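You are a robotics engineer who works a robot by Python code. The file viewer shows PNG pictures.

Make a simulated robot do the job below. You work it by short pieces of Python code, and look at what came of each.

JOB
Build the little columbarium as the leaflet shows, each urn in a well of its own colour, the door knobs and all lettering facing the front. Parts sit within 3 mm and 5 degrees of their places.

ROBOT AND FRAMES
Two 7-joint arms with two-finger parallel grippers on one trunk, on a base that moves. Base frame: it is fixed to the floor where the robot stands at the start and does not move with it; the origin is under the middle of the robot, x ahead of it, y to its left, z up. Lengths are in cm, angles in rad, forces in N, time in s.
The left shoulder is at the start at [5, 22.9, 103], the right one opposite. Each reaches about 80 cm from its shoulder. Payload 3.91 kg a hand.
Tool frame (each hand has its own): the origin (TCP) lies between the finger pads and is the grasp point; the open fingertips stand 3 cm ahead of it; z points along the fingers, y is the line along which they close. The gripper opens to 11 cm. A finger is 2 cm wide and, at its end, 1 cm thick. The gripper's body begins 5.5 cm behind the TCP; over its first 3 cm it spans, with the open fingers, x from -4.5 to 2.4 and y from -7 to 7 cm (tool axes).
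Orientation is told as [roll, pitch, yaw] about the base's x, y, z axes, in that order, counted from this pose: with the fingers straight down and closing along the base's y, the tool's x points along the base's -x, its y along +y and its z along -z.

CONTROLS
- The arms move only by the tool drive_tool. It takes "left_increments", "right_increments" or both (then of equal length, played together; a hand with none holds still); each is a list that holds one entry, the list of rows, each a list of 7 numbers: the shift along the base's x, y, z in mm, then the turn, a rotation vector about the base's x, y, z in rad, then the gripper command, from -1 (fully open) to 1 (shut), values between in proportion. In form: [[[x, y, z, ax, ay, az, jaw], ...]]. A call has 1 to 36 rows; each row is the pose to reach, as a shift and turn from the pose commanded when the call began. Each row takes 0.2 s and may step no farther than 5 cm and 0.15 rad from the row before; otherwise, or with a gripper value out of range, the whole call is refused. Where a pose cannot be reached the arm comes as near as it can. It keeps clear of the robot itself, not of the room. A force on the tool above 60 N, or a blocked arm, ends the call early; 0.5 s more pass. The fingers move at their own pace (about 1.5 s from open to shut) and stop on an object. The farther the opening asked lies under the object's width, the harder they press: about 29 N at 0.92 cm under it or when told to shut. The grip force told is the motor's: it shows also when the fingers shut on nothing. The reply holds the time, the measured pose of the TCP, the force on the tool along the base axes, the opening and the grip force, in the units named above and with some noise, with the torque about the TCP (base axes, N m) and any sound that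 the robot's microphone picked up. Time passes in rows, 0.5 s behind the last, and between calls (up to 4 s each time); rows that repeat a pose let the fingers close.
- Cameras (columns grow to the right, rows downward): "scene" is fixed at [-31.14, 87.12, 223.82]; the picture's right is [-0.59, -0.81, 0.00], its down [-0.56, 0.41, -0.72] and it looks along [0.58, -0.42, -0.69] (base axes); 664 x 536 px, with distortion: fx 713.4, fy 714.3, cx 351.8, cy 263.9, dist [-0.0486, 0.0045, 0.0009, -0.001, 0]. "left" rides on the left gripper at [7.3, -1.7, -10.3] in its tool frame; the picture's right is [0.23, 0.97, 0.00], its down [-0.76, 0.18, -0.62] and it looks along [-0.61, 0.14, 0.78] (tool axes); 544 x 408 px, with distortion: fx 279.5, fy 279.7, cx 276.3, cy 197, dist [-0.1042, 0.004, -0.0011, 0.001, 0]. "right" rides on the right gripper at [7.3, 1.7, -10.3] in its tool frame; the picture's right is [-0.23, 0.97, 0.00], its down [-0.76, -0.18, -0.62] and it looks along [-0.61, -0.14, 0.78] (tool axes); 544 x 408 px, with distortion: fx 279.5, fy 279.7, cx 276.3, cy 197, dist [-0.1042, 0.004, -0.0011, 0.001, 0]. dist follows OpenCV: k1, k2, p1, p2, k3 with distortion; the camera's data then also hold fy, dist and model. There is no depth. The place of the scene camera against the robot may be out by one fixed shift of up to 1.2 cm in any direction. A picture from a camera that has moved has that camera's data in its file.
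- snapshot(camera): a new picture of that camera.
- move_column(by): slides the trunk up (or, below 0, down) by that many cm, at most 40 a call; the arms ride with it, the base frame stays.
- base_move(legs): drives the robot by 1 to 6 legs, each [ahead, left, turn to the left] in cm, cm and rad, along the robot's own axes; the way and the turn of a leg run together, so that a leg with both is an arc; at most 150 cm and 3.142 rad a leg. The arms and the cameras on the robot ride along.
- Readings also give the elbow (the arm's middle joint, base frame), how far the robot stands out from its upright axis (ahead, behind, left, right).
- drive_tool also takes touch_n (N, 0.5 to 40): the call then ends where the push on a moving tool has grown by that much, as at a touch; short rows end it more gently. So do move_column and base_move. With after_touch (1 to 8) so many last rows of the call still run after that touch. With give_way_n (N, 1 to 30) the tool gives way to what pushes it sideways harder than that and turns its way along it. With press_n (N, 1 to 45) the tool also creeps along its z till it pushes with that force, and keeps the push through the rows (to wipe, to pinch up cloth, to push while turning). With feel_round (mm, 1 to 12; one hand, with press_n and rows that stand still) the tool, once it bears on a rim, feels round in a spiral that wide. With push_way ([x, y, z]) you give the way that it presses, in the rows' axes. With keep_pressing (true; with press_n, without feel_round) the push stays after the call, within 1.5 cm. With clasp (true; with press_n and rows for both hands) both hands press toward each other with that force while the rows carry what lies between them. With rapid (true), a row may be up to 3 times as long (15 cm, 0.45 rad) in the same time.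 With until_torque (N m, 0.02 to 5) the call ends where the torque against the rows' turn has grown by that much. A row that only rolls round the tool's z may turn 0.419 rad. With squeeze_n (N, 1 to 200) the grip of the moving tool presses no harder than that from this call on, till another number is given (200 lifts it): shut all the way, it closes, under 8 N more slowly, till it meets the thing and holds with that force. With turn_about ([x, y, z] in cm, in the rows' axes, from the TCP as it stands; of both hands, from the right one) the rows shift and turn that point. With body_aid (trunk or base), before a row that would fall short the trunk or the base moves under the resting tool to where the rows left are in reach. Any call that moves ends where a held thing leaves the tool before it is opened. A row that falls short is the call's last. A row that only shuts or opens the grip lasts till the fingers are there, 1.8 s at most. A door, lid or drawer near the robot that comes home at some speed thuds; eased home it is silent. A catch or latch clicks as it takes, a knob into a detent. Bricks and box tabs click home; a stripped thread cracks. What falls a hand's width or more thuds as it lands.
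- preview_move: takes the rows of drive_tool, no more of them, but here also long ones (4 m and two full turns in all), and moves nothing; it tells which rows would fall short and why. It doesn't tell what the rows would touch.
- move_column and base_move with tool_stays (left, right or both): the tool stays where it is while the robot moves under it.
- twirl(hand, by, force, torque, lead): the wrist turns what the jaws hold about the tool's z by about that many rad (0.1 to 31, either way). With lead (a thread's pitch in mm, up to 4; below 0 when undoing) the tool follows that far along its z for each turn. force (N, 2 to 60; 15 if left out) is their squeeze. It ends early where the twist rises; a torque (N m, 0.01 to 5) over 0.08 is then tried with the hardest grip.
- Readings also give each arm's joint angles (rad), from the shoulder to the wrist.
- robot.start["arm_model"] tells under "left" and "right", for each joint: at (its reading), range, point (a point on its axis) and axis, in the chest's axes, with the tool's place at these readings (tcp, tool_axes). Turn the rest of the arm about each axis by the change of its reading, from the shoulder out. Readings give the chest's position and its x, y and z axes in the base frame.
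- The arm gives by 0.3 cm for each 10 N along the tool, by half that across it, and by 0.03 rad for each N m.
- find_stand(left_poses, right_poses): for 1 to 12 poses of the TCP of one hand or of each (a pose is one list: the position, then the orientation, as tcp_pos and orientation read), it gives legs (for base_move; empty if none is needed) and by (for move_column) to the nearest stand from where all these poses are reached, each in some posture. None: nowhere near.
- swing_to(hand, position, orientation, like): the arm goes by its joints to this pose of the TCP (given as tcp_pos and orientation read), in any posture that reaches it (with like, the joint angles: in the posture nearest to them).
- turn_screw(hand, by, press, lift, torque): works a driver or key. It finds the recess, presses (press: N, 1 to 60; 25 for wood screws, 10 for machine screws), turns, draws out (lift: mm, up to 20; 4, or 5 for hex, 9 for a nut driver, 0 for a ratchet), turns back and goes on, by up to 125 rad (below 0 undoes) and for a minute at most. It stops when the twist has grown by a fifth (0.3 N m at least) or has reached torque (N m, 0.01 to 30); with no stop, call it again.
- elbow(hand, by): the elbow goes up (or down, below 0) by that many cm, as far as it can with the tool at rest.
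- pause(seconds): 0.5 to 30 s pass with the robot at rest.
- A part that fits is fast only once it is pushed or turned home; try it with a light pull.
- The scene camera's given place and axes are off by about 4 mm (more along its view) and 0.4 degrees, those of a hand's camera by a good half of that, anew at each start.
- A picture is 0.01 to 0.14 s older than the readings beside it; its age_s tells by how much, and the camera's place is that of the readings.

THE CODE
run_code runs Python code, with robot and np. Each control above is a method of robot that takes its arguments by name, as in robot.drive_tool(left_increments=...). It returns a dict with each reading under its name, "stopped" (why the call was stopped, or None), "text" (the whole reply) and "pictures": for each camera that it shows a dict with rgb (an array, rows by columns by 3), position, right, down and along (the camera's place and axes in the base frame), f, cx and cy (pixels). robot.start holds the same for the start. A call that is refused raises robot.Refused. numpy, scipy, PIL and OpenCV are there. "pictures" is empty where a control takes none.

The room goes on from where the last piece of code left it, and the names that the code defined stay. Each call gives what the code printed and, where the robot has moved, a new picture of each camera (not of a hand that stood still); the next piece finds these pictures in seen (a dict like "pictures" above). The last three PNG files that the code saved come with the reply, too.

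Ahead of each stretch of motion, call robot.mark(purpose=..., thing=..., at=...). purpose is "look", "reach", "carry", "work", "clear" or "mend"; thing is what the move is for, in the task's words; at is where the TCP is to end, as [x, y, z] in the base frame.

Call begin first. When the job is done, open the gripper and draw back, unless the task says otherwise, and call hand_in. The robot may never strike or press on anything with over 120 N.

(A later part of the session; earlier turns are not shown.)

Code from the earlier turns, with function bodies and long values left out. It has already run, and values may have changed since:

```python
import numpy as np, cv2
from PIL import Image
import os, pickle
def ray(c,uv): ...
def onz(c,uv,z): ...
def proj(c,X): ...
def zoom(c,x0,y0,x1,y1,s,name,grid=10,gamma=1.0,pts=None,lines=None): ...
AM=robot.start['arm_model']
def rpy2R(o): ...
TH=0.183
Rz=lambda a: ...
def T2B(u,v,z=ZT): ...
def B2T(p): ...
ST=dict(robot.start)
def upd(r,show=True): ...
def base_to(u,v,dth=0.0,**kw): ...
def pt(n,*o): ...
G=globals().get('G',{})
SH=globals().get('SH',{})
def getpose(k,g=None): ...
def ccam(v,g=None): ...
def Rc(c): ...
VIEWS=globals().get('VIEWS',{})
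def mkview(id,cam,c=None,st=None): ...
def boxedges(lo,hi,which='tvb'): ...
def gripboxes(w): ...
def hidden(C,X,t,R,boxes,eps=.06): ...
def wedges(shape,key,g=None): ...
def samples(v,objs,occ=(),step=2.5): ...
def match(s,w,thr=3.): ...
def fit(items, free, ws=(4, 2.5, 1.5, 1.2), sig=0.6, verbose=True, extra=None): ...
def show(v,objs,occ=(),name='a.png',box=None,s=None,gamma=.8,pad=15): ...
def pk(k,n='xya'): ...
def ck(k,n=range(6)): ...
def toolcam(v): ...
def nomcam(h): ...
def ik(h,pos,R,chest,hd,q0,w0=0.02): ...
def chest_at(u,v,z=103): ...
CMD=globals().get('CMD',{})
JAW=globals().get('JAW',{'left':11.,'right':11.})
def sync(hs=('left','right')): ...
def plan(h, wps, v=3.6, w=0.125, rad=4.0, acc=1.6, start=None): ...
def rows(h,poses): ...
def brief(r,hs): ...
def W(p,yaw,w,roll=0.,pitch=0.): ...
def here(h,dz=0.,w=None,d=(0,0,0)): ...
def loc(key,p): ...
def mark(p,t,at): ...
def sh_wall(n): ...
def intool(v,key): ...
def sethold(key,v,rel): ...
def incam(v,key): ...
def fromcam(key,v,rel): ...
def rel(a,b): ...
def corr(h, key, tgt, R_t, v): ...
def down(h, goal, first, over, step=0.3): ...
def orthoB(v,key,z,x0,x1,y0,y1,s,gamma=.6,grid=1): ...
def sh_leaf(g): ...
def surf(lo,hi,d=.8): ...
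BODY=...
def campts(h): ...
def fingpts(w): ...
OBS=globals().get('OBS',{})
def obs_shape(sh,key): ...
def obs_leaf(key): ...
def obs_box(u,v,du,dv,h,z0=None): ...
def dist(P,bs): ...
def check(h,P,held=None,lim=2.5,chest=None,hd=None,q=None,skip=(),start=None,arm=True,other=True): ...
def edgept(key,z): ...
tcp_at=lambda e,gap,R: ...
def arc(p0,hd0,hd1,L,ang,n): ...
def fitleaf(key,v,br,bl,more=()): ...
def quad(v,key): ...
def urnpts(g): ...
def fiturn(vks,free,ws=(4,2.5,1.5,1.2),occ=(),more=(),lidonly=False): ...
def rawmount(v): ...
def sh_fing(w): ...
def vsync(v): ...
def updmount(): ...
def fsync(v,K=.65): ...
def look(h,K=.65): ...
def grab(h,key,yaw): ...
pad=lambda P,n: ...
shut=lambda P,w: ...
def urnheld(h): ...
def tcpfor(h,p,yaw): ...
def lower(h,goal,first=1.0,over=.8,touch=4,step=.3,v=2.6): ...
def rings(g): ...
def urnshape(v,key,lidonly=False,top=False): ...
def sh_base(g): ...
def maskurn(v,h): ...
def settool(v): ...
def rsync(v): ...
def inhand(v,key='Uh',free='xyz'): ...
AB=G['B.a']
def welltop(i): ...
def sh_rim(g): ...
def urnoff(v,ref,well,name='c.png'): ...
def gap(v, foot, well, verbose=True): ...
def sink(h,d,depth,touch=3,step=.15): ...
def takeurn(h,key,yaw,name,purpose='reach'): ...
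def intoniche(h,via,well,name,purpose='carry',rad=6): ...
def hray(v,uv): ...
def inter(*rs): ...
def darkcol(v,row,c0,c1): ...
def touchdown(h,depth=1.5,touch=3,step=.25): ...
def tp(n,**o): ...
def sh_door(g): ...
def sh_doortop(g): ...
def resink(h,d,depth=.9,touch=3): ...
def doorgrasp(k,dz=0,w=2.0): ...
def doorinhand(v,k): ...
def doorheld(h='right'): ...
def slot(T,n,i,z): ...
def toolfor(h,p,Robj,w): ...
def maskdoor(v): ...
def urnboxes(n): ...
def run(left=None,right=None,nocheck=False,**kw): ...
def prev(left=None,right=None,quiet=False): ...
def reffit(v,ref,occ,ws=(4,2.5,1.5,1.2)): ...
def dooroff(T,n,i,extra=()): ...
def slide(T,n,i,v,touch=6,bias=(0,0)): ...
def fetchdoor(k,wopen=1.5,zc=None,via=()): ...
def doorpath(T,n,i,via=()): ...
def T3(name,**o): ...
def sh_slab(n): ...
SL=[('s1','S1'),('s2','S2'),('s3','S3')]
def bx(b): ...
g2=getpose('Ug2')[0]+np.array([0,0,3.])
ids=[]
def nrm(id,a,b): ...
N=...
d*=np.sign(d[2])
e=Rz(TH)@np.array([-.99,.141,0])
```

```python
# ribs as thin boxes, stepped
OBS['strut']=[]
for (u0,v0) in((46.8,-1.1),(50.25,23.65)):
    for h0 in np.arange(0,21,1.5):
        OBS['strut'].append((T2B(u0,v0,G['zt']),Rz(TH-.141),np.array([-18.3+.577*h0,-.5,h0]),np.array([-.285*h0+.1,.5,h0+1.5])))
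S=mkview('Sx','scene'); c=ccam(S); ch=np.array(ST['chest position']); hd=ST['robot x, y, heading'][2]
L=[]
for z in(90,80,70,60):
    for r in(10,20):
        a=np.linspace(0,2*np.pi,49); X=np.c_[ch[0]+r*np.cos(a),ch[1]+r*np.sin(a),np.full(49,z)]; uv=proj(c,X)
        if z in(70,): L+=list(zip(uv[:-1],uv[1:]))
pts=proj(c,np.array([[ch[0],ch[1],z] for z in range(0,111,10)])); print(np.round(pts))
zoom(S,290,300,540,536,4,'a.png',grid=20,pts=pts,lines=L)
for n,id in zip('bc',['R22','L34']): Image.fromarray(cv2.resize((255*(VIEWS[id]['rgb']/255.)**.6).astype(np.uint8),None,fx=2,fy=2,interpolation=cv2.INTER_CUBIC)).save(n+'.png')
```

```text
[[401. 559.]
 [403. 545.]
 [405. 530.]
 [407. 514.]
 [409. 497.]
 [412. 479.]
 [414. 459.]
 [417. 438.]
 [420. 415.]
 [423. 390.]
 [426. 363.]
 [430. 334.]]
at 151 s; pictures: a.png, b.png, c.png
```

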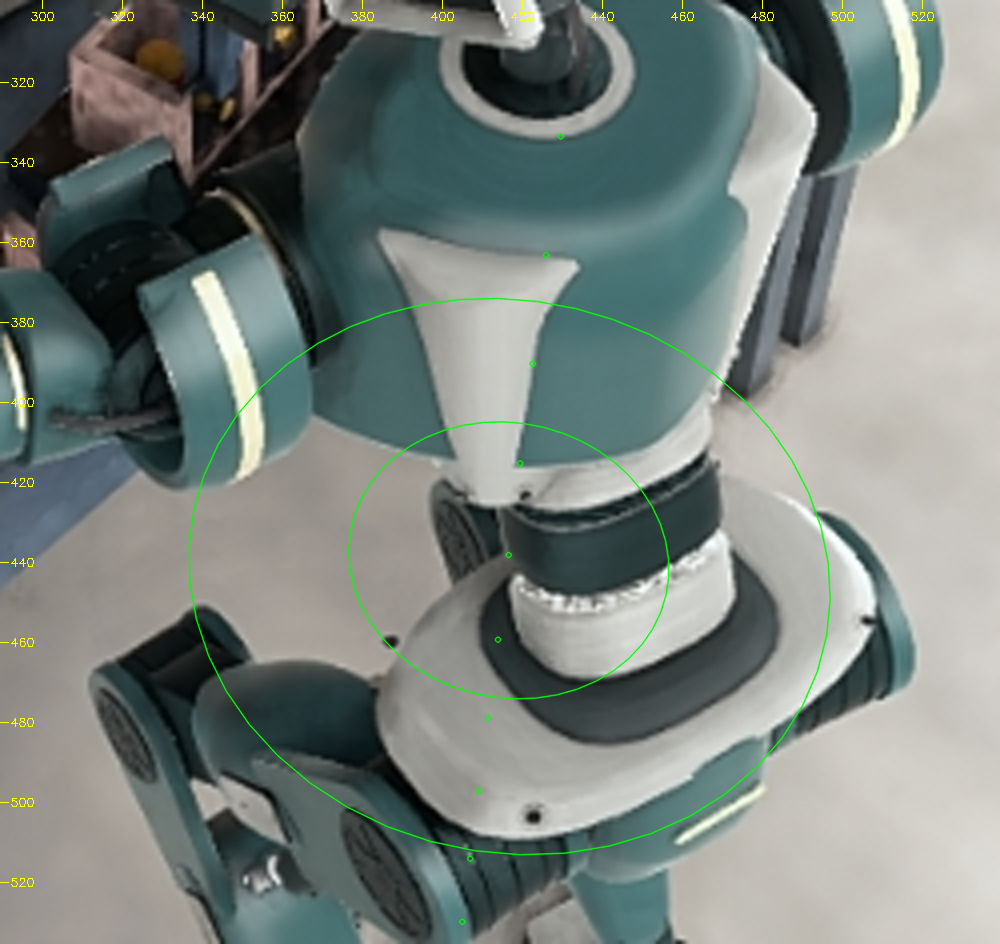

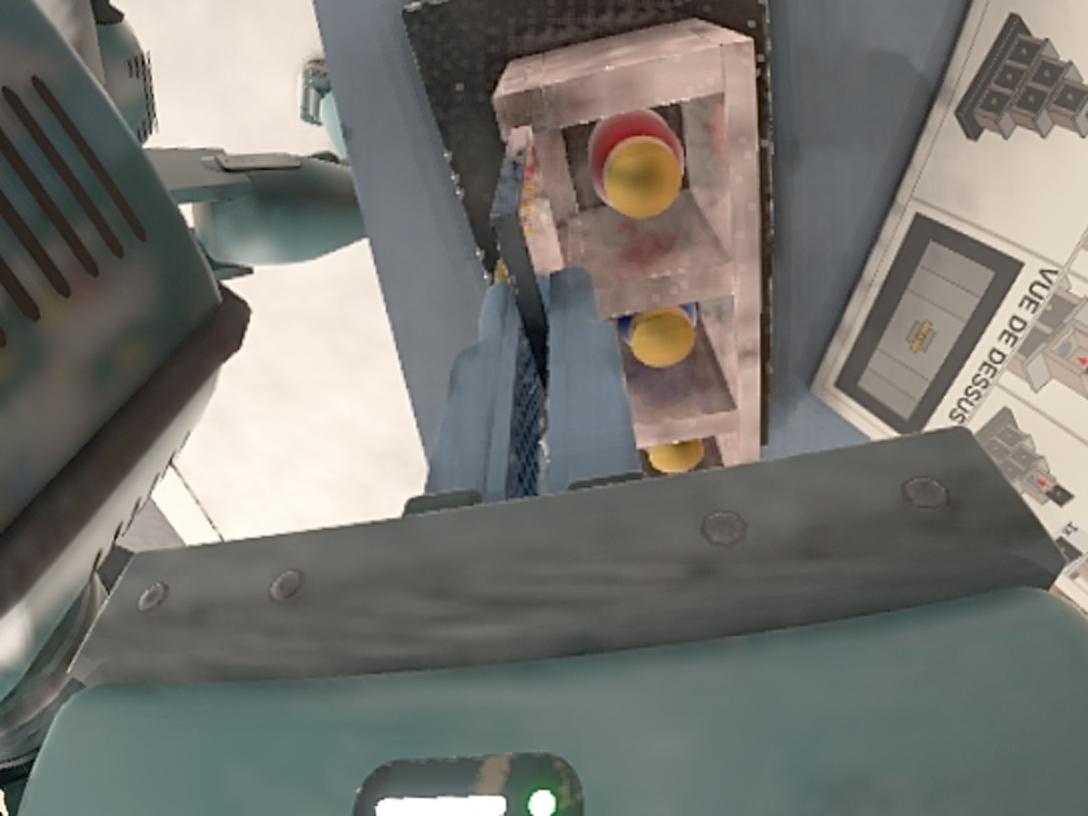

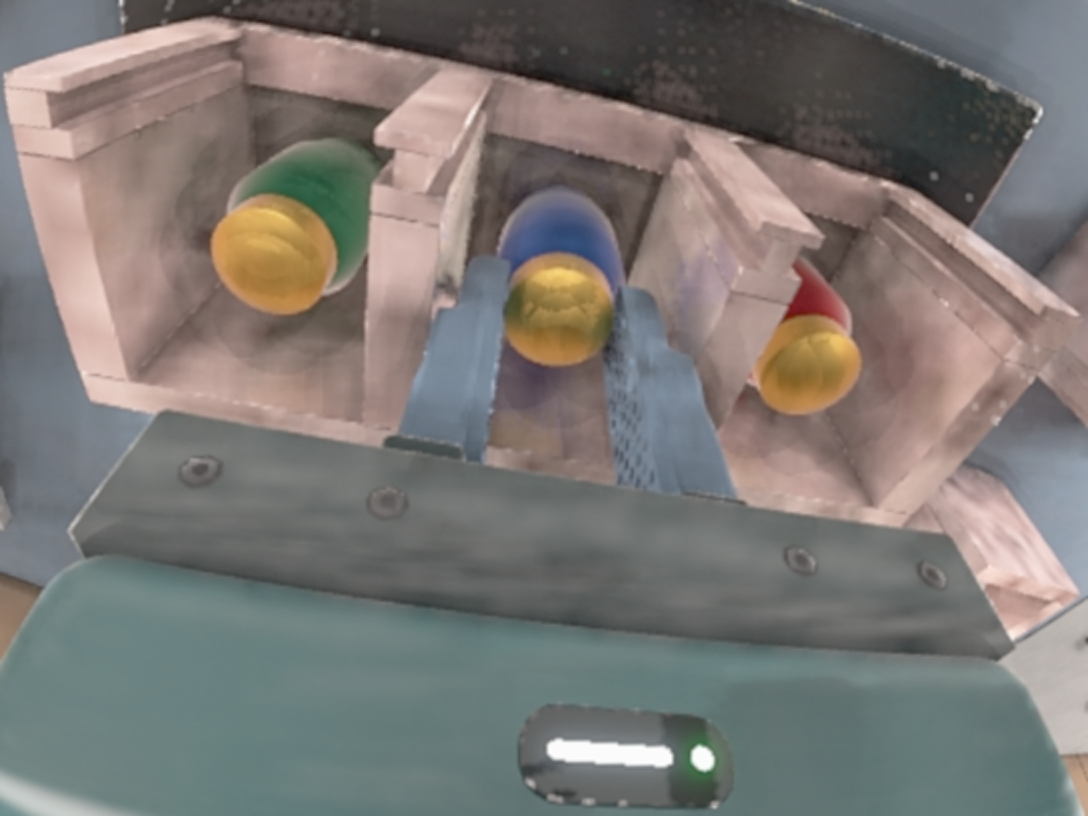

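```python
import io, contextlib
# updated obstacles
OBS['slab1']=obs_shape('s3','S3'); OBS['slab2']=obs_shape('s2','S2'); OBS['roof']=obs_shape('s1','S1')
OBS['battens']=[(T2B(40.7,v0,G['zt']),Rz(TH),np.array([-5.2,-1.2,0]),np.array([5.2,1.2,2.9])) for v0 in(-26.3,-41.2)]
r=ik('right',CMD['right'][:3],rpy2R(CMD['right'][3:6]),np.array(ST['chest position']),ST['robot x, y, heading'][2],np.array(ST['right_joint angles'])); print(r)
def qcheck(h,P,**kw):
    s=io.StringIO()
    with contextlib.redirect_stdout(s): o=check(h,P,**kw)
    return s.getvalue().strip(),o
def g2pose(th,ph,hgt=3.6,back=1.2,w=5.2,extra=0):
    R=rpy2R([0,th,TH-np.pi/2-ph]); p=getpose('Ug2')[0]+np.array([0,0,hgt])-R[:,2]*(back+extra)
    return W(p,TH-np.pi/2-ph,w,0,th)
for (u,v0,dth) in((-18,-10,.55),(-18,-2,.6),(-18,5,.6),(-19,0,.75)):
  for th,ph in((1.0,.2),(1.0,.3),(1.15,.3),(1.15,.4)):
    g=g2pose(th,ph); s,o=qcheck('right',[g],start=g,chest=chest_at(u,v0),hd=TH+dth,q=np.array([1.5,.8,-1.3,.8,0,0,0.]),other=False,skip=('green2','slab1'),lim=3.5)
    print(u,v0,dth,th,ph,s)
```

```text
(array([ 2.364,  0.036, -1.856,  1.953, -0.852,  1.131, -0.386]), np.float64(1.8989087827903473e-07), array([[ 42.161,  -1.241, 103.09 ],
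       [ 41.621,  -7.659, 103.09 ],
       [ 48.091,  -8.54 , 109.716],
       [ 63.791,  -8.709, 124.83 ],
       [ 65.528,   0.492, 121.937],
       [ 66.004,  18.946, 113.249],
       [ 66.01 ,  18.952, 107.749]]))
-18 -10 0.55 1.0 0.2 right 1 rows; near: {('finger', 'table'): (1.71, 0), ('finger', 'wall'): (2.74, 0), ('finger', 'leaf'): (2.85, 0), ('body', 'table'): (3.36, 0), ('body', 'wall'): (0.45, 0), ('body', 'leaf'): (2.86, 0), ('body', 'strut'): (0.31, 0), ('camera', 'wall'): (2.89, 0)} ik err 0.0 q end [ 1.502  0.743 -1.68   0.968 -0.685  0.689 -1.062]
-18 -10 0.55 1.0 0.3 right 1 rows; near: {('finger', 'table'): (1.71, 0), ('finger', 'wall'): (2.63, 0), ('finger', 'leaf'): (2.97, 0), ('finger', 'strut'): (3.19, 0), ('body', 'table'): (3.36, 0), ('body', 'wall'): (1.05, 0), ('body', 'leaf'): (2.86, 0), ('body', 'strut'): (-0.23, 0), ('camera', 'wall'): (3.22, 0)} ik err 0.0 q end [ 1.545  0.777 -1.76   1.078 -0.755  0.546 -0.897]
-18 -10 0.55 1.15 0.3 right 1 rows; near: {('finger', 'table'): (1.88, 0), ('finger', 'wall'): (2.63, 0), ('finger', 'leaf'): (3.08, 0), ('finger', 'strut'): (2.75, 0), ('body', 'table'): (2.16, 0), ('body', 'wall'): (1.28, 0), ('body', 'leaf'): (1.66, 0), ('body', 'strut'): (-0.3, 0)} ik err 0.0 q end [ 1.388  0.818 -1.56   1.107 -0.67   0.481 -1.085]
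-18 -10 0.55 1.15 0.4 right 1 rows; near: {('finger', 'table'): (1.88, 0), ('finger', 'wall'): (2.56, 0), ('finger', 'leaf'): (3.15, 0), ('finger', 'strut'): (2.59, 0), ('body', 'table'): (2.16, 0), ('body', 'wall'): (2.01, 0), ('body', 'leaf'): (1.66, 0), ('body', 'strut'): (-0.35, 0)} ik err 0.0 q end [ 1.451  0.843 -1.677  1.205 -0.756  0.319 -0.9  ]
-18 -2 0.6 1.0 0.2 right 1 rows; near: {('finger', 'table'): (1.71, 0), ('finger', 'wall'): (2.74, 0), ('finger', 'leaf'): (2.85, 0), ('body', 'table'): (3.36, 0), ('body', 'wall'): (0.45, 0), ('body', 'leaf'): (2.86, 0), ('body', 'strut'): (0.31, 0), ('camera', 'wall'): (2.89, 0)} ik err 0.0 q end [ 1.454  1.042 -1.604  1.155 -0.704  0.74  -1.11 ]
-18 -2 0.6 1.0 0.3 right 1 rows; near: {('finger', 'table'): (1.71, 0), ('finger', 'wall'): (2.63, 0), ('finger', 'leaf'): (2.97, 0), ('finger', 'strut'): (3.19, 0), ('body', 'table'): (3.36, 0), ('body', 'wall'): (1.05, 0), ('body', 'leaf'): (2.86, 0), ('body', 'strut'): (-0.23, 0), ('camera', 'wall'): (3.22, 0)} ik err 0.0 q end [ 1.489  1.077 -1.663  1.255 -0.785  0.607 -0.956]
-18 -2 0.6 1.15 0.3 right 1 rows; near: {('finger', 'table'): (1.88, 0), ('finger', 'wall'): (2.63, 0), ('finger', 'leaf'): (3.08, 0), ('finger', 'strut'): (2.75, 0), ('body', 'table'): (2.16, 0), ('body', 'wall'): (1.28, 0), ('body', 'leaf'): (1.66, 0), ('body', 'strut'): (-0.3, 0)} ik err 0.0 q end [ 1.299  1.103 -1.465  1.266 -0.622  0.547 -1.176]
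-18 -2 0.6 1.15 0.4 right 1 rows; near: {('finger', 'table'): (1.88, 0), ('finger', 'wall'): (2.56, 0), ('finger', 'leaf'): (3.15, 0), ('finger', 'strut'): (2.59, 0), ('body', 'table'): (2.16, 0), ('body', 'wall'): (2.01, 0), ('body', 'leaf'): (1.66, 0), ('body', 'strut'): (-0.35, 0)} ik err 0.0 q end [ 1.342  1.135 -1.54   1.361 -0.719  0.396 -1.015]
-18 5 0.6 1.0 0.2 right 1 rows; near: {('finger', 'table'): (1.71, 0), ('finger', 'wall'): (2.74, 0), ('finger', 'leaf'): (2.85, 0), ('body', 'table'): (3.36, 0), ('body', 'wall'): (0.45, 0), ('body', 'leaf'): (2.86, 0), ('body', 'strut'): (0.31, 0), ('camera', 'wall'): (2.89, 0)} ik err 0.0 q end [ 1.399  1.185 -1.538  1.18  -0.664  0.836 -1.208]
-18 5 0.6 1.0 0.3 right 1 rows; near: {('finger', 'table'): (1.71, 0), ('finger', 'wall'): (2.63, 0), ('finger', 'leaf'): (2.97, 0), ('finger', 'strut'): (3.19, 0), ('body', 'table'): (3.36, 0), ('body', 'wall'): (1.05, 0), ('body', 'leaf'): (2.86, 0), ('body', 'strut'): (-0.23, 0), ('camera', 'wall'): (3.22, 0)} ik err 0.0 q end [ 1.415  1.227 -1.568  1.283 -0.734  0.705 -1.075]
-18 5 0.6 1.15 0.3 right 1 rows; near: {('finger', 'table'): (1.88, 0), ('finger', 'wall'): (2.63, 0), ('finger', 'leaf'): (3.08, 0), ('finger', 'strut'): (2.75, 0), ('body', 'table'): (2.16, 0), ('body', 'wall'): (1.28, 0), ('body', 'leaf'): (1.66, 0), ('body', 'strut'): (-0.3, 0)} ik err 0.0 q end [ 1.232  1.245 -1.407  1.282 -0.518  0.651 -1.308]
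-18 5 0.6 1.15 0.4 right 1 rows; near: {('finger', 'table'): (1.88, 0), ('finger', 'wall'): (2.56, 0), ('finger', 'leaf'): (3.15, 0), ('finger', 'strut'): (2.59, 0), ('body', 'table'): (2.16, 0), ('body', 'wall'): (2.01, 0), ('body', 'leaf'): (1.66, 0), ('body', 'strut'): (-0.35, 0)} ik err 0.0 q end [ 1.242  1.282 -1.437  1.382 -0.586  0.502 -1.189]
-19 0 0.75 1.0 0.2 right 1 rows; near: {('finger', 'table'): (1.71, 0), ('finger', 'wall'): (2.74, 0), ('finger', 'leaf'): (2.85, 0), ('body', 'table'): (3.36, 0), ('body', 'wall'): (0.45, 0), ('body', 'leaf'): (2.86, 0), ('body', 'strut'): (0.31, 0), ('camera', 'wall'): (2.89, 0)} ik err 0.0 q end [ 1.366  1.326 -1.52   1.255 -0.679  0.762 -1.154]
-19 0 0.75 1.0 0.3 right 1 rows; near: {('finger', 'table'): (1.71, 0), ('finger', 'wall'): (2.63, 0), ('finger', 'leaf'): (2.97, 0), ('finger', 'strut'): (3.19, 0), ('body', 'table'): (3.36, 0), ('body', 'wall'): (1.05, 0), ('body', 'leaf'): (2.86, 0), ('body', 'strut'): (-0.23, 0), ('camera', 'wall'): (3.22, 0)} ik err 0.0 q end [ 1.383  1.363 -1.549  1.35  -0.77   0.637 -1.004]
-19 0 0.75 1.15 0.3 right 1 rows; near: {('finger', 'table'): (1.88, 0), ('finger', 'wall'): (2.63, 0), ('finger', 'leaf'): (3.08, 0), ('finger', 'strut'): (2.75, 0), ('body', 'table'): (2.16, 0), ('body', 'wall'): (1.28, 0), ('body', 'leaf'): (1.66, 0), ('body', 'strut'): (-0.3, 0)} ik err 0.0 q end [ 1.199  1.382 -1.417  1.353 -0.466  0.56  -1.306]
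-19 0 0.75 1.15 0.4 right 1 rows; near: {('finger', 'table'): (1.88, 0), ('finger', 'wall'): (2.56, 0), ('finger', 'leaf'): (3.15, 0), ('finger', 'strut'): (2.59, 0), ('body', 'table'): (2.16, 0), ('body', 'wall'): (2.01, 0), ('body', 'leaf'): (1.66, 0), ('body', 'strut'): (-0.35, 0)} ik err 0.0 q end [ 1.217  1.414 -1.45   1.446 -0.553  0.412 -1.172]
at 151 s; pictures: none, as the robot has not moved
```

```python
def handlines(c,p,R):
    E=boxedges((-4.5,-7,-8.5),(2.4,7,-5.5))+[((0,0,3),(0,0,-19))]
    return [tuple(proj(c,np.array([p+R@np.array(a),p+R@np.array(b)]))) for a,b in E]
print([ (k,[x for x in v_.keys()]) for k,v_ in VIEWS.items() if k in('S5','Sx')])
p=CMD['left'][:3];R=rpy2R(CMD['left'][3:6]); cc=proj(c,p+R@np.array([0,0,-10])).ravel().astype(int)
zoom(S,cc[0]-55,cc[1]-55,cc[0]+55,cc[1]+55,6,'t.png',gamma=.6,lines=handlines(c,p,R)); a=np.array(Image.open('t.png')); zoom(S,cc[0]-55,cc[1]-55,cc[0]+55,cc[1]+55,6,'t.png',gamma=.6)
Image.fromarray(np.hstack([a,np.array(Image.open('t.png'))])).save('a.png'); os.remove('t.png')
ims=[cv2.resize((255*(VIEWS[f'S{i}']['rgb'][120:400,130:560]/255.)**.6).astype(np.uint8),None,fx=1.4,fy=1.4,interpolation=cv2.INTER_CUBIC) for i in(0,2,4,8,10,11)]
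Image.fromarray(np.vstack([np.hstack(ims[i:i+2]) for i in(0,2,4)])).save('b.png')
```

```text
[('S5', ['position', 'right', 'down', 'along', 'f', 'cx', 'cy', 'fy', 'dist', 'model', 'age_s', 'rgb', 'id', 'cam', 'R0', 'g']), ('Sx', ['position', 'right', 'down', 'along', 'f', 'cx', 'cy', 'fy', 'dist', 'model', 'age_s', 'rgb', 'id', 'cam', 'R0', 'g'])]
at 151 s; pictures: a.png, b.png
```

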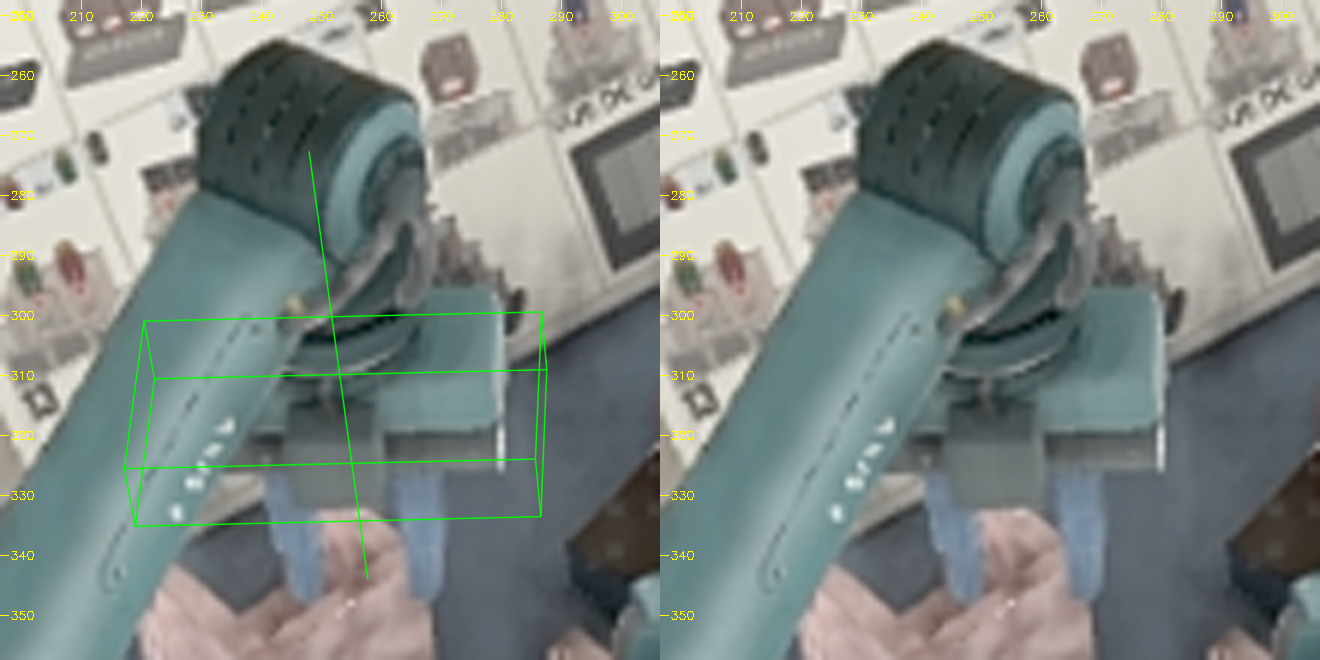

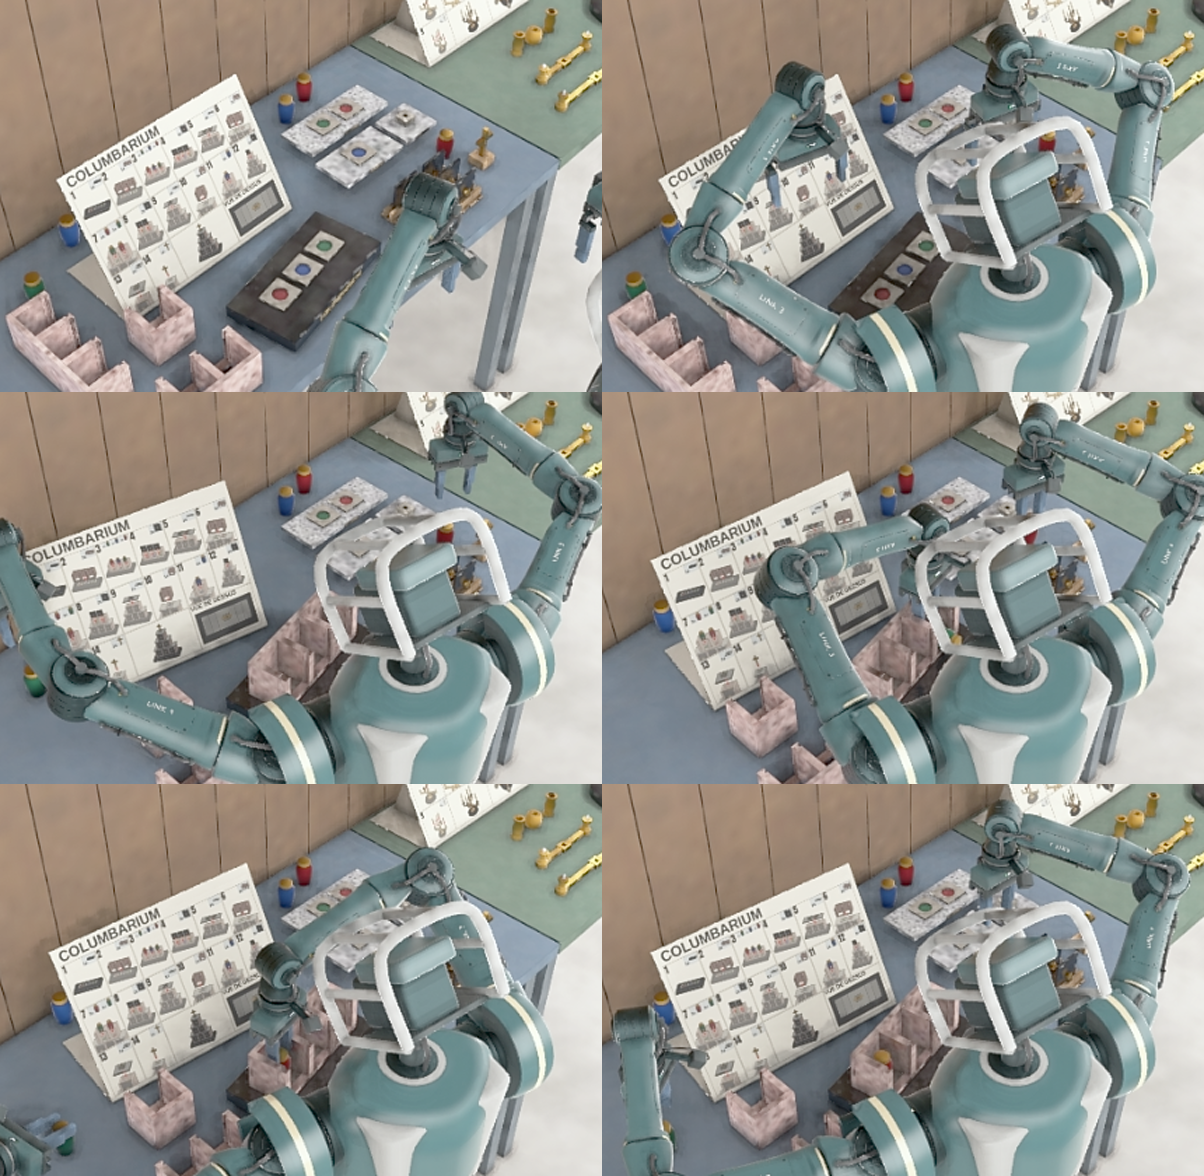

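```python
BODY=np.r_[surf((-4.7,-5.9,-13),(2.6,5.9,-5.5)),surf((-4,-4,-15),(4,4,-13))]
RB=getpose('B')[1]; ZT=G['zt']; B0=getpose('B')[0]
TZ=[ZT+2.98,ZT+2.98+9.4,ZT+2.98+18.8,ZT+2.98+28.2]   # wall foot heights (first guess), last = roof top
def bp(x,y,z): return np.r_[(B0+RB@np.array([x,y,0]))[:2],z]
def U(u,v,z): return T2B(u,v,z)
RP={'slab1':[W(loc('S3',(-.32,0,1.6)),TH-np.pi/2,10),W(loc('S3',(-.32,0,14)),TH-np.pi/2,10),W(bp(-.32,0,TZ[1]+2),AB-np.pi/2,10)],
    'g2':[g2pose(1.,.2)],
    'red':[W(U(53.9,-37.2,ZT+8.62),-.1,4),W(U(53.9,-37.2,ZT+13),-.1,4)],
    'urn2':[W(bp(0,y,TZ[1]+z),AB,3) for y in(3.7,-3.7) for z in(8.7,19)],
    'blue':[W(U(51.2,-28.7,ZT+8.62),.1,4),W(U(51.2,-28.7,ZT+13),.1,4)],
    'urn3':[W(bp(0,0,TZ[2]+z),AB,3) for z in(8.7,19)],
    'D20':[doorgrasp('D20'),doorgrasp('D20',9)],'D11':[doorgrasp('D11'),doorgrasp('D11',9)],'D21':[doorgrasp('D21'),doorgrasp('D21',9)],
    'door2':[W(bp(-3.8,y,TZ[1]+z),AB-np.pi/2,0) for y in(3.7,-3.7) for z in(9.4,20)],
    'door3':[W(bp(-3.8,0,TZ[2]+z),AB-np.pi/2,0) for z in(9.4,20)],
    'roof':[W(loc('S1',(-.3,0,4)),TH,5),W(bp(-.3,0,TZ[3]+6),AB,3)],
    'cross':[W(U(10.9,-47.8,ZT+10),TH-np.pi/2,2),W(bp(-.3,0,TZ[3]+13),AB-np.pi/2,2)]}
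LP={'W2':[W(loc('W2',(.5,0,8)),G['W2.a'],3),W(loc('W2',(.5,0,22)),2.2,3),W(bp(0,0,TZ[1]+10),AB,3)],
    'W1':[W(loc('W1',(.5,0,8)),G['W1.a'],10),W(bp(0,0,TZ[2]+10),AB,3)]}
LIM=np.array(AM['right']['range'])
def test(h,poses,u,v,dth,z):
    q=np.array([2.,.8,-1.5,1.6,-.9,1.3,0.]); out=[]
    for p in poses:
        best=None
        for q7 in(0,-1.5,1.5):
            q0=q.copy(); q0[6]=q7
            qq,e,J=ik(h,p[:3],rpy2R(p[3:6]),chest_at(u,v,z),TH+dth,q0); m=np.minimum(qq-LIM[:,0],LIM[:,1]-qq).min()
            sc=-e if e>.05 else m
            if best is None or sc>best: best=sc
            if best>.1: break
        out.append(best)
    return min(out)
for st in((-18,-10,.55,103),(-19,-3,.45,103),(-19,-3,.45,113),(-20,-5,.4,103),(-20,-5,.4,113),(-18,-2,.2,113),(-22,-6,.5,113)):
    sh=np.array(st[:2])+Rz(st[2])[:2,:2]@np.array([5,-22.9])
    print(st,np.round(sh,1),{k:round(test('right',p,*st),2) for k,p in RP.items()},{k:round(test('left',p,*st),2) for k,p in LP.items()})
```

```text
(-18, -10, 0.55, 103) [ -1.8 -26.9] {'slab1': np.float64(0.02), 'g2': np.float64(0.93), 'red': np.float64(0.27), 'urn2': np.float64(0.14), 'blue': np.float64(0.27), 'urn3': np.float64(0.0), 'D20': np.float64(-3.93), 'D11': np.float64(-5.35), 'D21': np.float64(-2.83), 'door2': np.float64(0.16), 'door3': np.float64(0.07), 'roof': np.float64(0.03), 'cross': np.float64(-1.75)} {'W2': np.float64(0.16), 'W1': np.float64(0.14)}
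(-19, -3, 0.45, 103) [ -4.5 -21.4] {'slab1': np.float64(0.06), 'g2': np.float64(0.81), 'red': np.float64(-0.34), 'urn2': np.float64(0.1), 'blue': np.float64(0.25), 'urn3': np.float64(0.0), 'D20': np.float64(-1.75), 'D11': np.float64(-1.43), 'D21': np.float64(0.0), 'door2': np.float64(0.12), 'door3': np.float64(0.05), 'roof': np.float64(0.01), 'cross': np.float64(0.0)} {'W2': np.float64(0.17), 'W1': np.float64(0.16)}
(-19, -3, 0.45, 113) [ -4.5 -21.4] {'slab1': np.float64(0.32), 'g2': np.float64(0.59), 'red': np.float64(0.07), 'urn2': np.float64(0.18), 'blue': np.float64(0.28), 'urn3': np.float64(0.15), 'D20': np.float64(-2.48), 'D11': np.float64(-2.16), 'D21': np.float64(0.01), 'door2': np.float64(0.19), 'door3': np.float64(0.17), 'roof': np.float64(0.23), 'cross': np.float64(0.0)} {'W2': np.float64(0.38), 'W1': np.float64(0.27)}
(-20, -5, 0.4, 103) [ -6.5 -24.1] {'slab1': np.float64(0.13), 'g2': np.float64(0.53), 'red': np.float64(-1.18), 'urn2': np.float64(0.12), 'blue': np.float64(0.21), 'urn3': np.float64(0.0), 'D20': np.float64(-0.62), 'D11': np.float64(-1.45), 'D21': np.float64(0.0), 'door2': np.float64(0.14), 'door3': np.float64(0.05), 'roof': np.float64(0.02), 'cross': np.float64(0.0)} {'W2': np.float64(0.14), 'W1': np.float64(0.15)}
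(-20, -5, 0.4, 113) [ -6.5 -24.1] {'slab1': np.float64(0.37), 'g2': np.float64(-0.38), 'red': np.float64(-0.53), 'urn2': np.float64(0.2), 'blue': np.float64(0.25), 'urn3': np.float64(0.16), 'D20': np.float64(-1.34), 'D11': np.float64(-2.19), 'D21': np.float64(0.02), 'door2': np.float64(0.31), 'door3': np.float64(0.18), 'roof': np.float64(0.11), 'cross': np.float64(0.13)} {'W2': np.float64(0.35), 'W1': np.float64(0.26)}
(-18, -2, 0.2, 113) [ -8.6 -23.5] {'slab1': np.float64(0.44), 'g2': np.float64(-1.78), 'red': np.float64(-2.11), 'urn2': np.float64(0.23), 'blue': np.float64(0.1), 'urn3': np.float64(0.19), 'D20': np.float64(0.01), 'D11': np.float64(-0.65), 'D21': np.float64(0.09), 'door2': np.float64(0.34), 'door3': np.float64(0.2), 'roof': np.float64(0.13), 'cross': np.float64(0.12)} {'W2': np.float64(0.18), 'W1': np.float64(0.25)}
(-22, -6, 0.5, 113) [ -6.6 -23.7] {'slab1': np.float64(0.33), 'g2': np.float64(-0.42), 'red': np.float64(-0.71), 'urn2': np.float64(0.18), 'blue': np.float64(0.24), 'urn3': np.float64(0.14), 'D20': np.float64(-1.21), 'D11': np.float64(-1.92), 'D21': np.float64(0.03), 'door2': np.float64(0.3), 'door3': np.float64(0.15), 'roof': np.float64(0.21), 'cross': np.float64(0.03)} {'W2': np.float64(0.39), 'W1': np.float64(0.26)}
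at 151 s; pictures: none, as the robot has not moved
```

```python
mark('clear','door',CMD['right'][:3]+np.array([0,0,9]))
run(right=[here('right',w=1.6)])
r=upd(robot.move_column(by=9.0)); sync()
print(ST['right_grip_width'],ST['right_tcp_pos'],ST['stopped'])
```

```text
t=151.4 right tcp=[66.04, 18.7, 94.07] o=[0.002, 0.001, -1.213] F=[0.4, 0.4, 0.3] T=[-0.02, -0.01, 0.01] w=1.65 gf=0.1 q=[2.363, 0.04, -1.861, 1.958, -0.855, 1.127, -0.387] elb=[63.9, -8.83, 125.02] chest=[38.54, 15.56, 103.1]
   meas-cmd [ 0.019 -0.259 -0.179  0.002 -0.001 -0.003]
   >> right joints allow a turn about the tool's z of: [1.92, -2.793]
time_s: 153.1
left_tcp_pos: [62.68, 44.12, 114.76]
left_orientation: [0.003, -0.002, 2.55]
left_contact_force: [-0.3, -0.3, 0.1]
left_torque: [0.01, -0.03, 0.01]
left_grip_width: 3.09
left_grip_force: 0.0
left_joint angles: [2.957, 1.367, -2.077, 2.307, -0.763, 2.009, 0.552]
left_elbow: [50.44, 67.91, 119.86]
right_tcp_pos: [65.97, 18.84, 103.08]
right_orientation: [0.0, 0.001, -1.213]
right_contact_force: [0.8, 0.5, -0.2]
right_torque: [-0.01, -0.01, 0.0]
right_grip_width: 1.65
right_grip_force: 0.0
right_joint angles: [2.363, 0.04, -1.861, 1.96, -0.855, 1.124, -0.386]
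right_elbow: [63.54, -8.66, 133.6]
trunk travel left (down, up): [-34.1, 16.2]
robot x, y, heading: [38.8, 15.72, -0.084]
stands out: [33.7, 29.5, 59.5, 29.5]
chest position: [38.51, 15.53, 112.1]
chest axes: [[0.9965, -0.0837, -0.0001], [0.0837, 0.9965, 0.0001], [0.0001, -0.0001, 1.0]]
1.65 [65.97, 18.84, 103.08] None
at 153 s; pictures: scene, right, left
```

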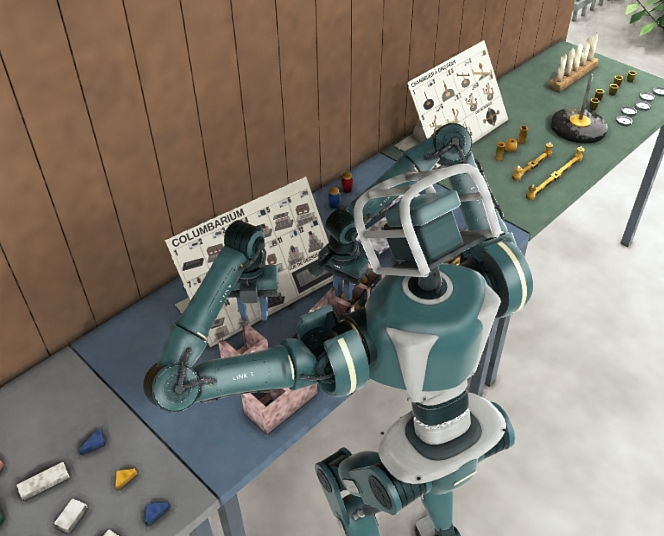

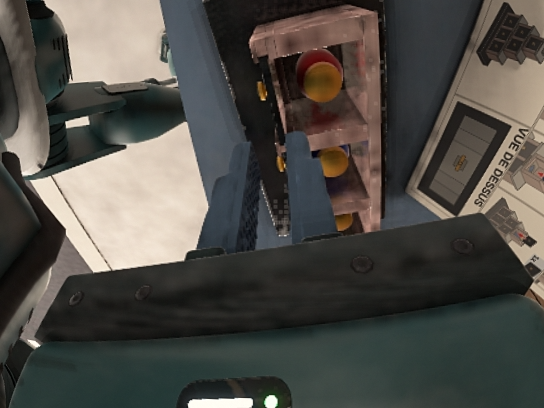

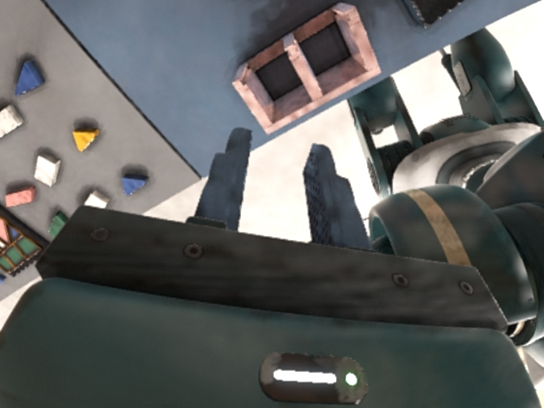

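```python
SH['u3']=SH.get('u3')
v=look('right'); 
def doorsof(n):
    def f(g):
        B=[]
        for i in range(n):
            y=(i-(n-1)/2)*g['pitch']; x=-(g['gro0']+g['gro1'])/2
            B+=[((x-.3,y-3.37,.6),(x+.3,y+3.37,8.42)),((x-1.7,y-.75,3.7),(x-.3,y+.75,5.4))]
        return [],B
    return f
for n in(1,2,3): SH[f'd{n}']=doorsof(n)
reffit(v,[('w3','T1'),('base','B')],[('u3','T1'),('d3','T1')]); show(v,[('w3','T1'),('base','B')],[('u3','T1'),('d3','T1')],name='a.png',box=(190,0,400,250),s=4)
vl=look('left'); show(vl,[('w2','W2')],name='b.png',box=(220,0,400,150),s=5)
OBS['w3']=obs_shape('w3','T1')+obs_shape('d3','T1')
def ride(u,v,dth,n=8):
    x,y,h=ST['robot x, y, heading']; ch=np.array(ST['chest position']); tg=chest_at(u,v,ch[2]); th=TH+dth-h
    for hh in('left','right'):
        worst=[]
        for s in np.linspace(0,1,n)[1:]:
            # arc: rigid rotation about a fixed pole
            Rr=Rz(th)[:2,:2]; pole=np.linalg.solve(np.eye(2)-Rr,tg[:2]-Rr@ch[:2]) if abs(th)>1e-3 else None
            f=(lambda p:np.r_[pole+Rz(th*s)[:2,:2]@(p[:2]-pole),p[2]]) if pole is not None else (lambda p:p+(tg-ch)*s)
            P=np.r_[f(CMD[hh][:3]),CMD[hh][3:5],CMD[hh][5]+th*s,JAW[hh]]
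            o,_=qcheck(hh,[P],start=P,chest=f(ch),hd=h+th*s,other=False,lim=5); worst.append((np.round(B2T(f(ch))[:2],1).tolist(),np.round(B2T(P[:3])[:2],1).tolist(),o.split('near:')[1].split('ik')[0]))
        print(hh,worst)
ride(-18.5,-4,.5)
```

```text
R24 sync [-0.003  0.08   0.095  0.    -0.     0.001]

R24/T1 n=320 med=0.22 | R24/B n=169 med=0.56
rsync [ 0.005 -0.076  0.009  0.    -0.001  0.001]
L35 sync [ 0.011 -0.047  0.117 -0.     0.001  0.   ]
left [([-18.6, 9.5], [7.6, 36.2], ' {} '), ([-19.2, 7.3], [3.9, 36.7], ' {} '), ([-19.6, 5.0], [0.2, 36.8], ' {} '), ([-19.7, 2.8], [-3.5, 36.5], ' {} '), ([-19.5, 0.5], [-7.1, 35.8], ' {} '), ([-19.1, -1.8], [-10.7, 34.6], ' {} '), ([-18.5, -4.0], [-14.1, 33.1], ' {} ')]
right [([-18.6, 9.5], [9.0, 10.8], ' {} '), ([-19.2, 7.3], [8.1, 11.6], ' {} '), ([-19.6, 5.0], [7.1, 12.3], ' {} '), ([-19.7, 2.8], [6.1, 12.9], ' {} '), ([-19.5, 0.5], [4.9, 13.4], ' {} '), ([-19.1, -1.8], [3.8, 13.7], ' {} '), ([-18.5, -4.0], [2.6, 13.9], ' {} ')]
at 153 s; pictures: a.png, b.png
```

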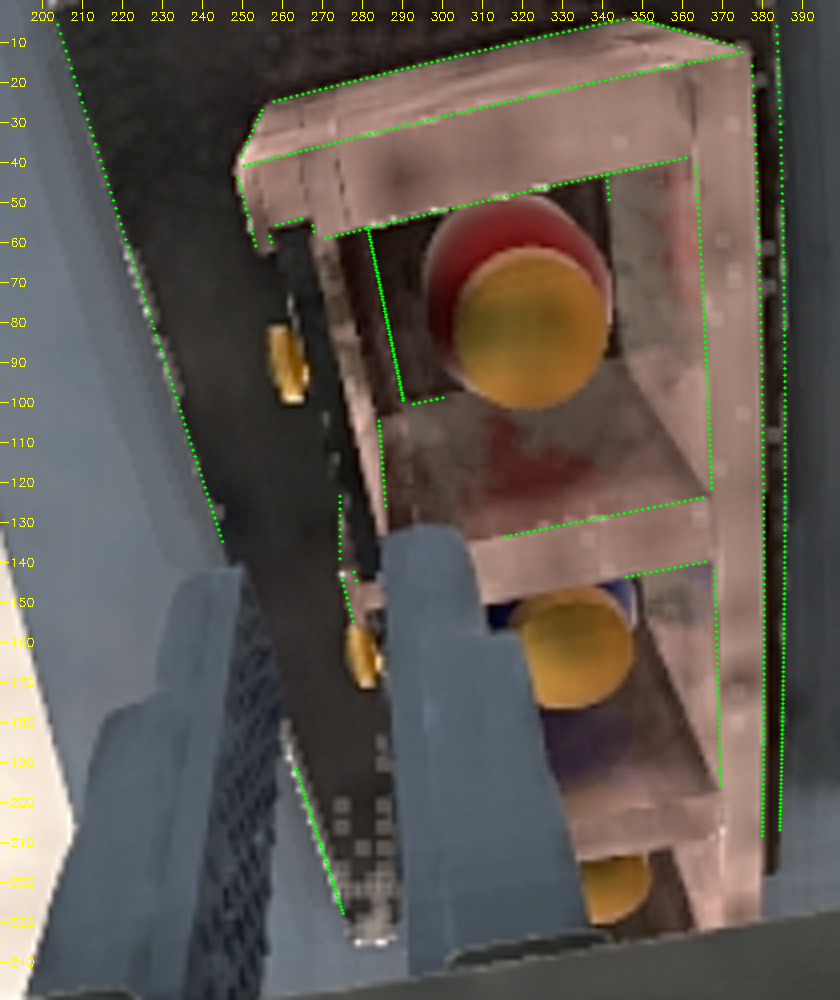

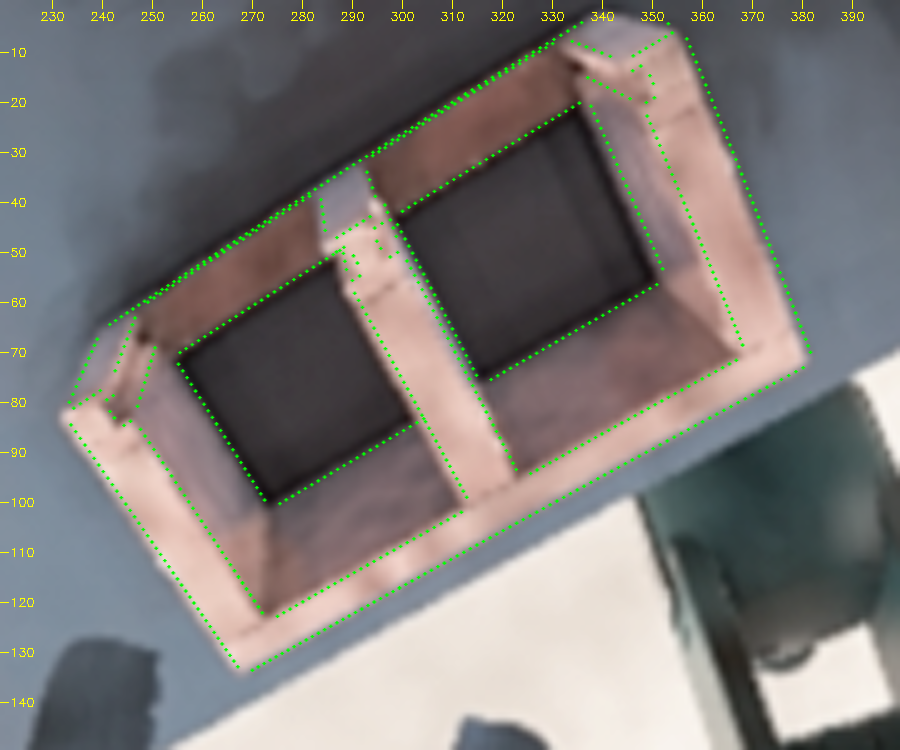

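```python
mark('reach','slab with two wells',loc('S3',(-.32,0,1.6)))
r=base_to(-18.5,-4,.5); sync()
print(B2T(np.array(ST['chest position'])),ST['robot x, y, heading'][2]-TH)
```

```text
time_s: 155.6
left_tcp_pos: [37.2, 37.54, 114.88]
left_orientation: [0.001, 0.002, -2.946]
left_contact_force: [-0.3, 0.2, 0.0]
left_torque: [0.0, 0.03, 0.01]
left_grip_width: 3.09
left_grip_force: 0.0
left_joint angles: [2.957, 1.367, -2.075, 2.307, -0.763, 2.009, 0.552]
left_elbow: [11.51, 45.52, 119.81]
right_tcp_pos: [57.49, 22.11, 103.17]
right_orientation: [0.0, -0.001, -0.421]
right_contact_force: [-0.2, 0.3, -0.3]
right_torque: [0.02, -0.04, -0.01]
right_grip_width: 1.65
right_grip_force: 0.0
right_joint angles: [2.365, 0.04, -1.861, 1.96, -0.855, 1.126, -0.386]
right_elbow: [75.19, 0.95, 133.84]
trunk travel left (down, up): [-34.1, 16.2]
robot x, y, heading: [39.99, 0.37, 0.708]
stands out: [33.7, 29.5, 59.5, 29.5]
chest position: [40.44, 0.39, 112.08]
chest axes: [[0.7617, 0.648, -0.0001], [-0.648, 0.7617, -0.0002], [-0.0001, 0.0002, 1.0]]
[-18.623  -3.581 112.08 ] 0.5249999999999999
at 156 s; pictures: scene, right, left
```

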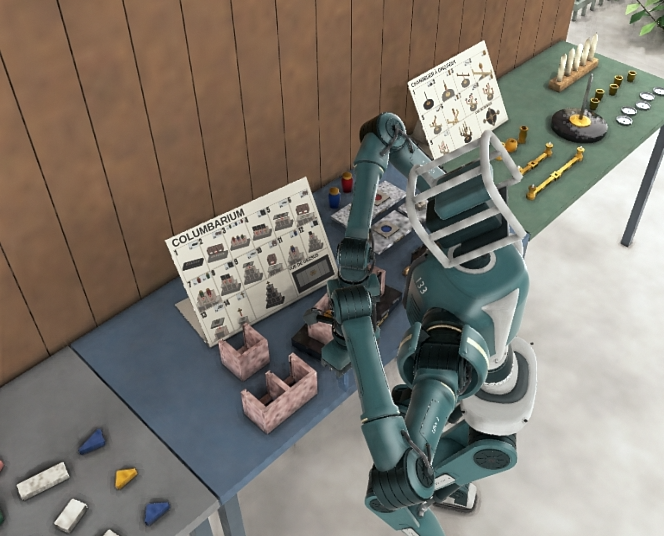

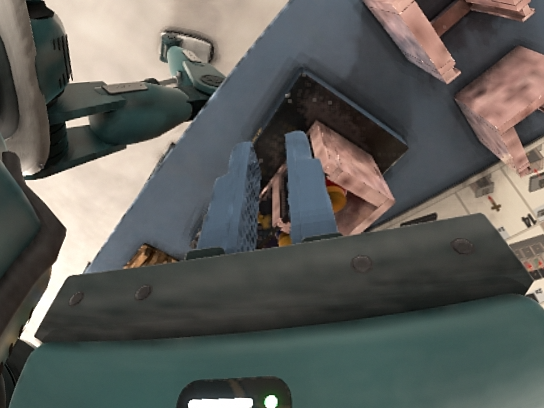

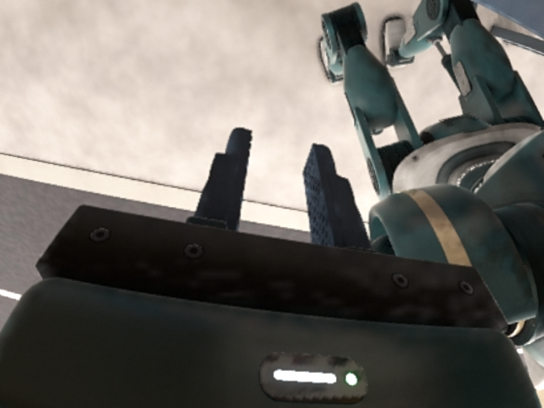

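```python
v=look('right'); reffit(v,[('w3','T1'),('base','B')],[('u3','T1'),('d3','T1')]); print(CMD)
def slabgrasp(k,dz=0,w=10.6): return W(loc(k,((G['sb']-G['sf'])/2,0,G['st']/2+1.3+dz)),G[k+'.a']-np.pi/2,w)
hov=slabgrasp('S3',3.6)
via=W(U(24,-20,101.5),-1.0,8)
top=slabgrasp('S3',8)
P=plan('right',[via,top,hov],rad=6); check('right',P,lim=4); prev(right=P,quiet=True)['text'][:200]
print(np.round([np.r_[B2T(p[:3]),p[5:]] for p in P],1))
```

```text
R25 sync [-0.056  0.033  0.06   0.001  0.    -0.001]

R25/T1 n=120 med=0.47 | R25/B n=141 med=0.23
rsync [ 0.035 -0.079 -0.042  0.    -0.    -0.001]
{'left': array([ 37.2  ,  37.54 , 114.88 ,   0.001,   0.002,   3.337]), 'right': array([ 57.469,  22.064, 103.188,   0.002,  -0.001,  -0.423])}
right 21 rows; near: {('finger', 'blueR'): (3.35, 20), ('finger', 'slab1'): (1.59, 20), ('finger', 'slab2'): (1.77, 20)} ik err 0.0 q end [ 2.511  1.614 -2.566  1.597 -1.607  1.517 -1.04 ]
[[  2.6  13.7 103.1  -0.4   1.8]
 [  4.3  11.1 103.   -0.5   2.2]
 [  6.1   8.2 102.9  -0.5   2.8]
 [  8.    5.3 102.7  -0.6   3.3]
 [  9.8   2.4 102.6  -0.6   3.9]
 [ 11.7  -0.6 102.4  -0.7   4.4]
 [ 13.5  -3.5 102.3  -0.7   4.9]
 [ 15.4  -6.4 102.2  -0.8   5.5]
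 [ 17.2  -9.3 102.   -0.8   6. ]
 [ 19.1 -12.2 101.9  -0.9   6.6]
 [ 20.9 -15.2 101.7  -0.9   7.1]
 [ 22.9 -18.  101.4  -1.    7.6]
 [ 25.1 -20.6 100.9  -1.    8.1]
 [ 27.5 -22.9 100.   -1.1   8.5]
 [ 30.1 -25.   99.   -1.1   8.9]
 [ 32.6 -27.1  97.9  -1.2   9.3]
 [ 35.2 -29.2  96.9  -1.3   9.7]
 [ 37.7 -31.3  95.8  -1.3  10.1]
 [ 40.  -33.2  94.1  -1.4  10.5]
 [ 40.7 -33.8  91.3  -1.4  10.6]
 [ 40.7 -33.8  90.2  -1.4  10.6]]
at 156 s; pictures: scene
```

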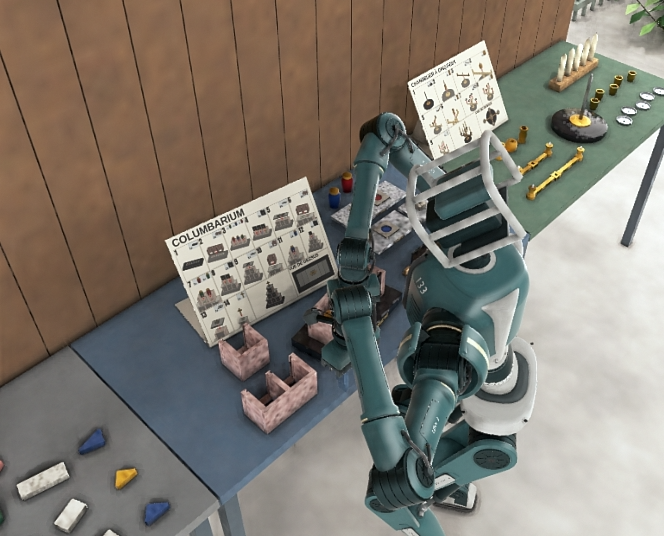

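```python
P=plan('right',[W(U(26,-16,101.5),-1.0,8),top,hov],rad=6); check('right',P,lim=4)
mark('reach','slab with two wells',slabgrasp('S3')); run(right=P)
v=look('right'); show(v,SL,name='a.png',box=(60,0,544,270),s=2.6)
```

```text
right 21 rows; near: {('finger', 'blueR'): (3.35, 20), ('finger', 'slab1'): (1.59, 20), ('finger', 'slab2'): (1.77, 20)} ik err 0.0 q end [ 2.511  1.614 -2.566  1.597 -1.607  1.517 -1.04 ]
t=160.4 right tcp=[104.28, -18.59, 90.1] o=[-0.002, 0.001, -1.392] F=[-0.3, -0.4, 0.5] T=[0.01, 0.0, -0.01] w=10.56 gf=0.1 q=[2.115, 1.588, -2.208, 1.587, -1.578, 1.48, -1.044] elb=[80.42, -36.57, 111.77] chest=[40.44, 0.3, 112.37]
   meas-cmd [ 0.041 -0.096 -0.111  0.001  0.002 -0.001]
   >> right joints allow a turn about the tool's z of: [4.014, -1.92]
R26 sync [ 0.058  0.019  0.023 -0.002  0.001 -0.   ]
at 160 s; pictures: scene, right, a.png
```

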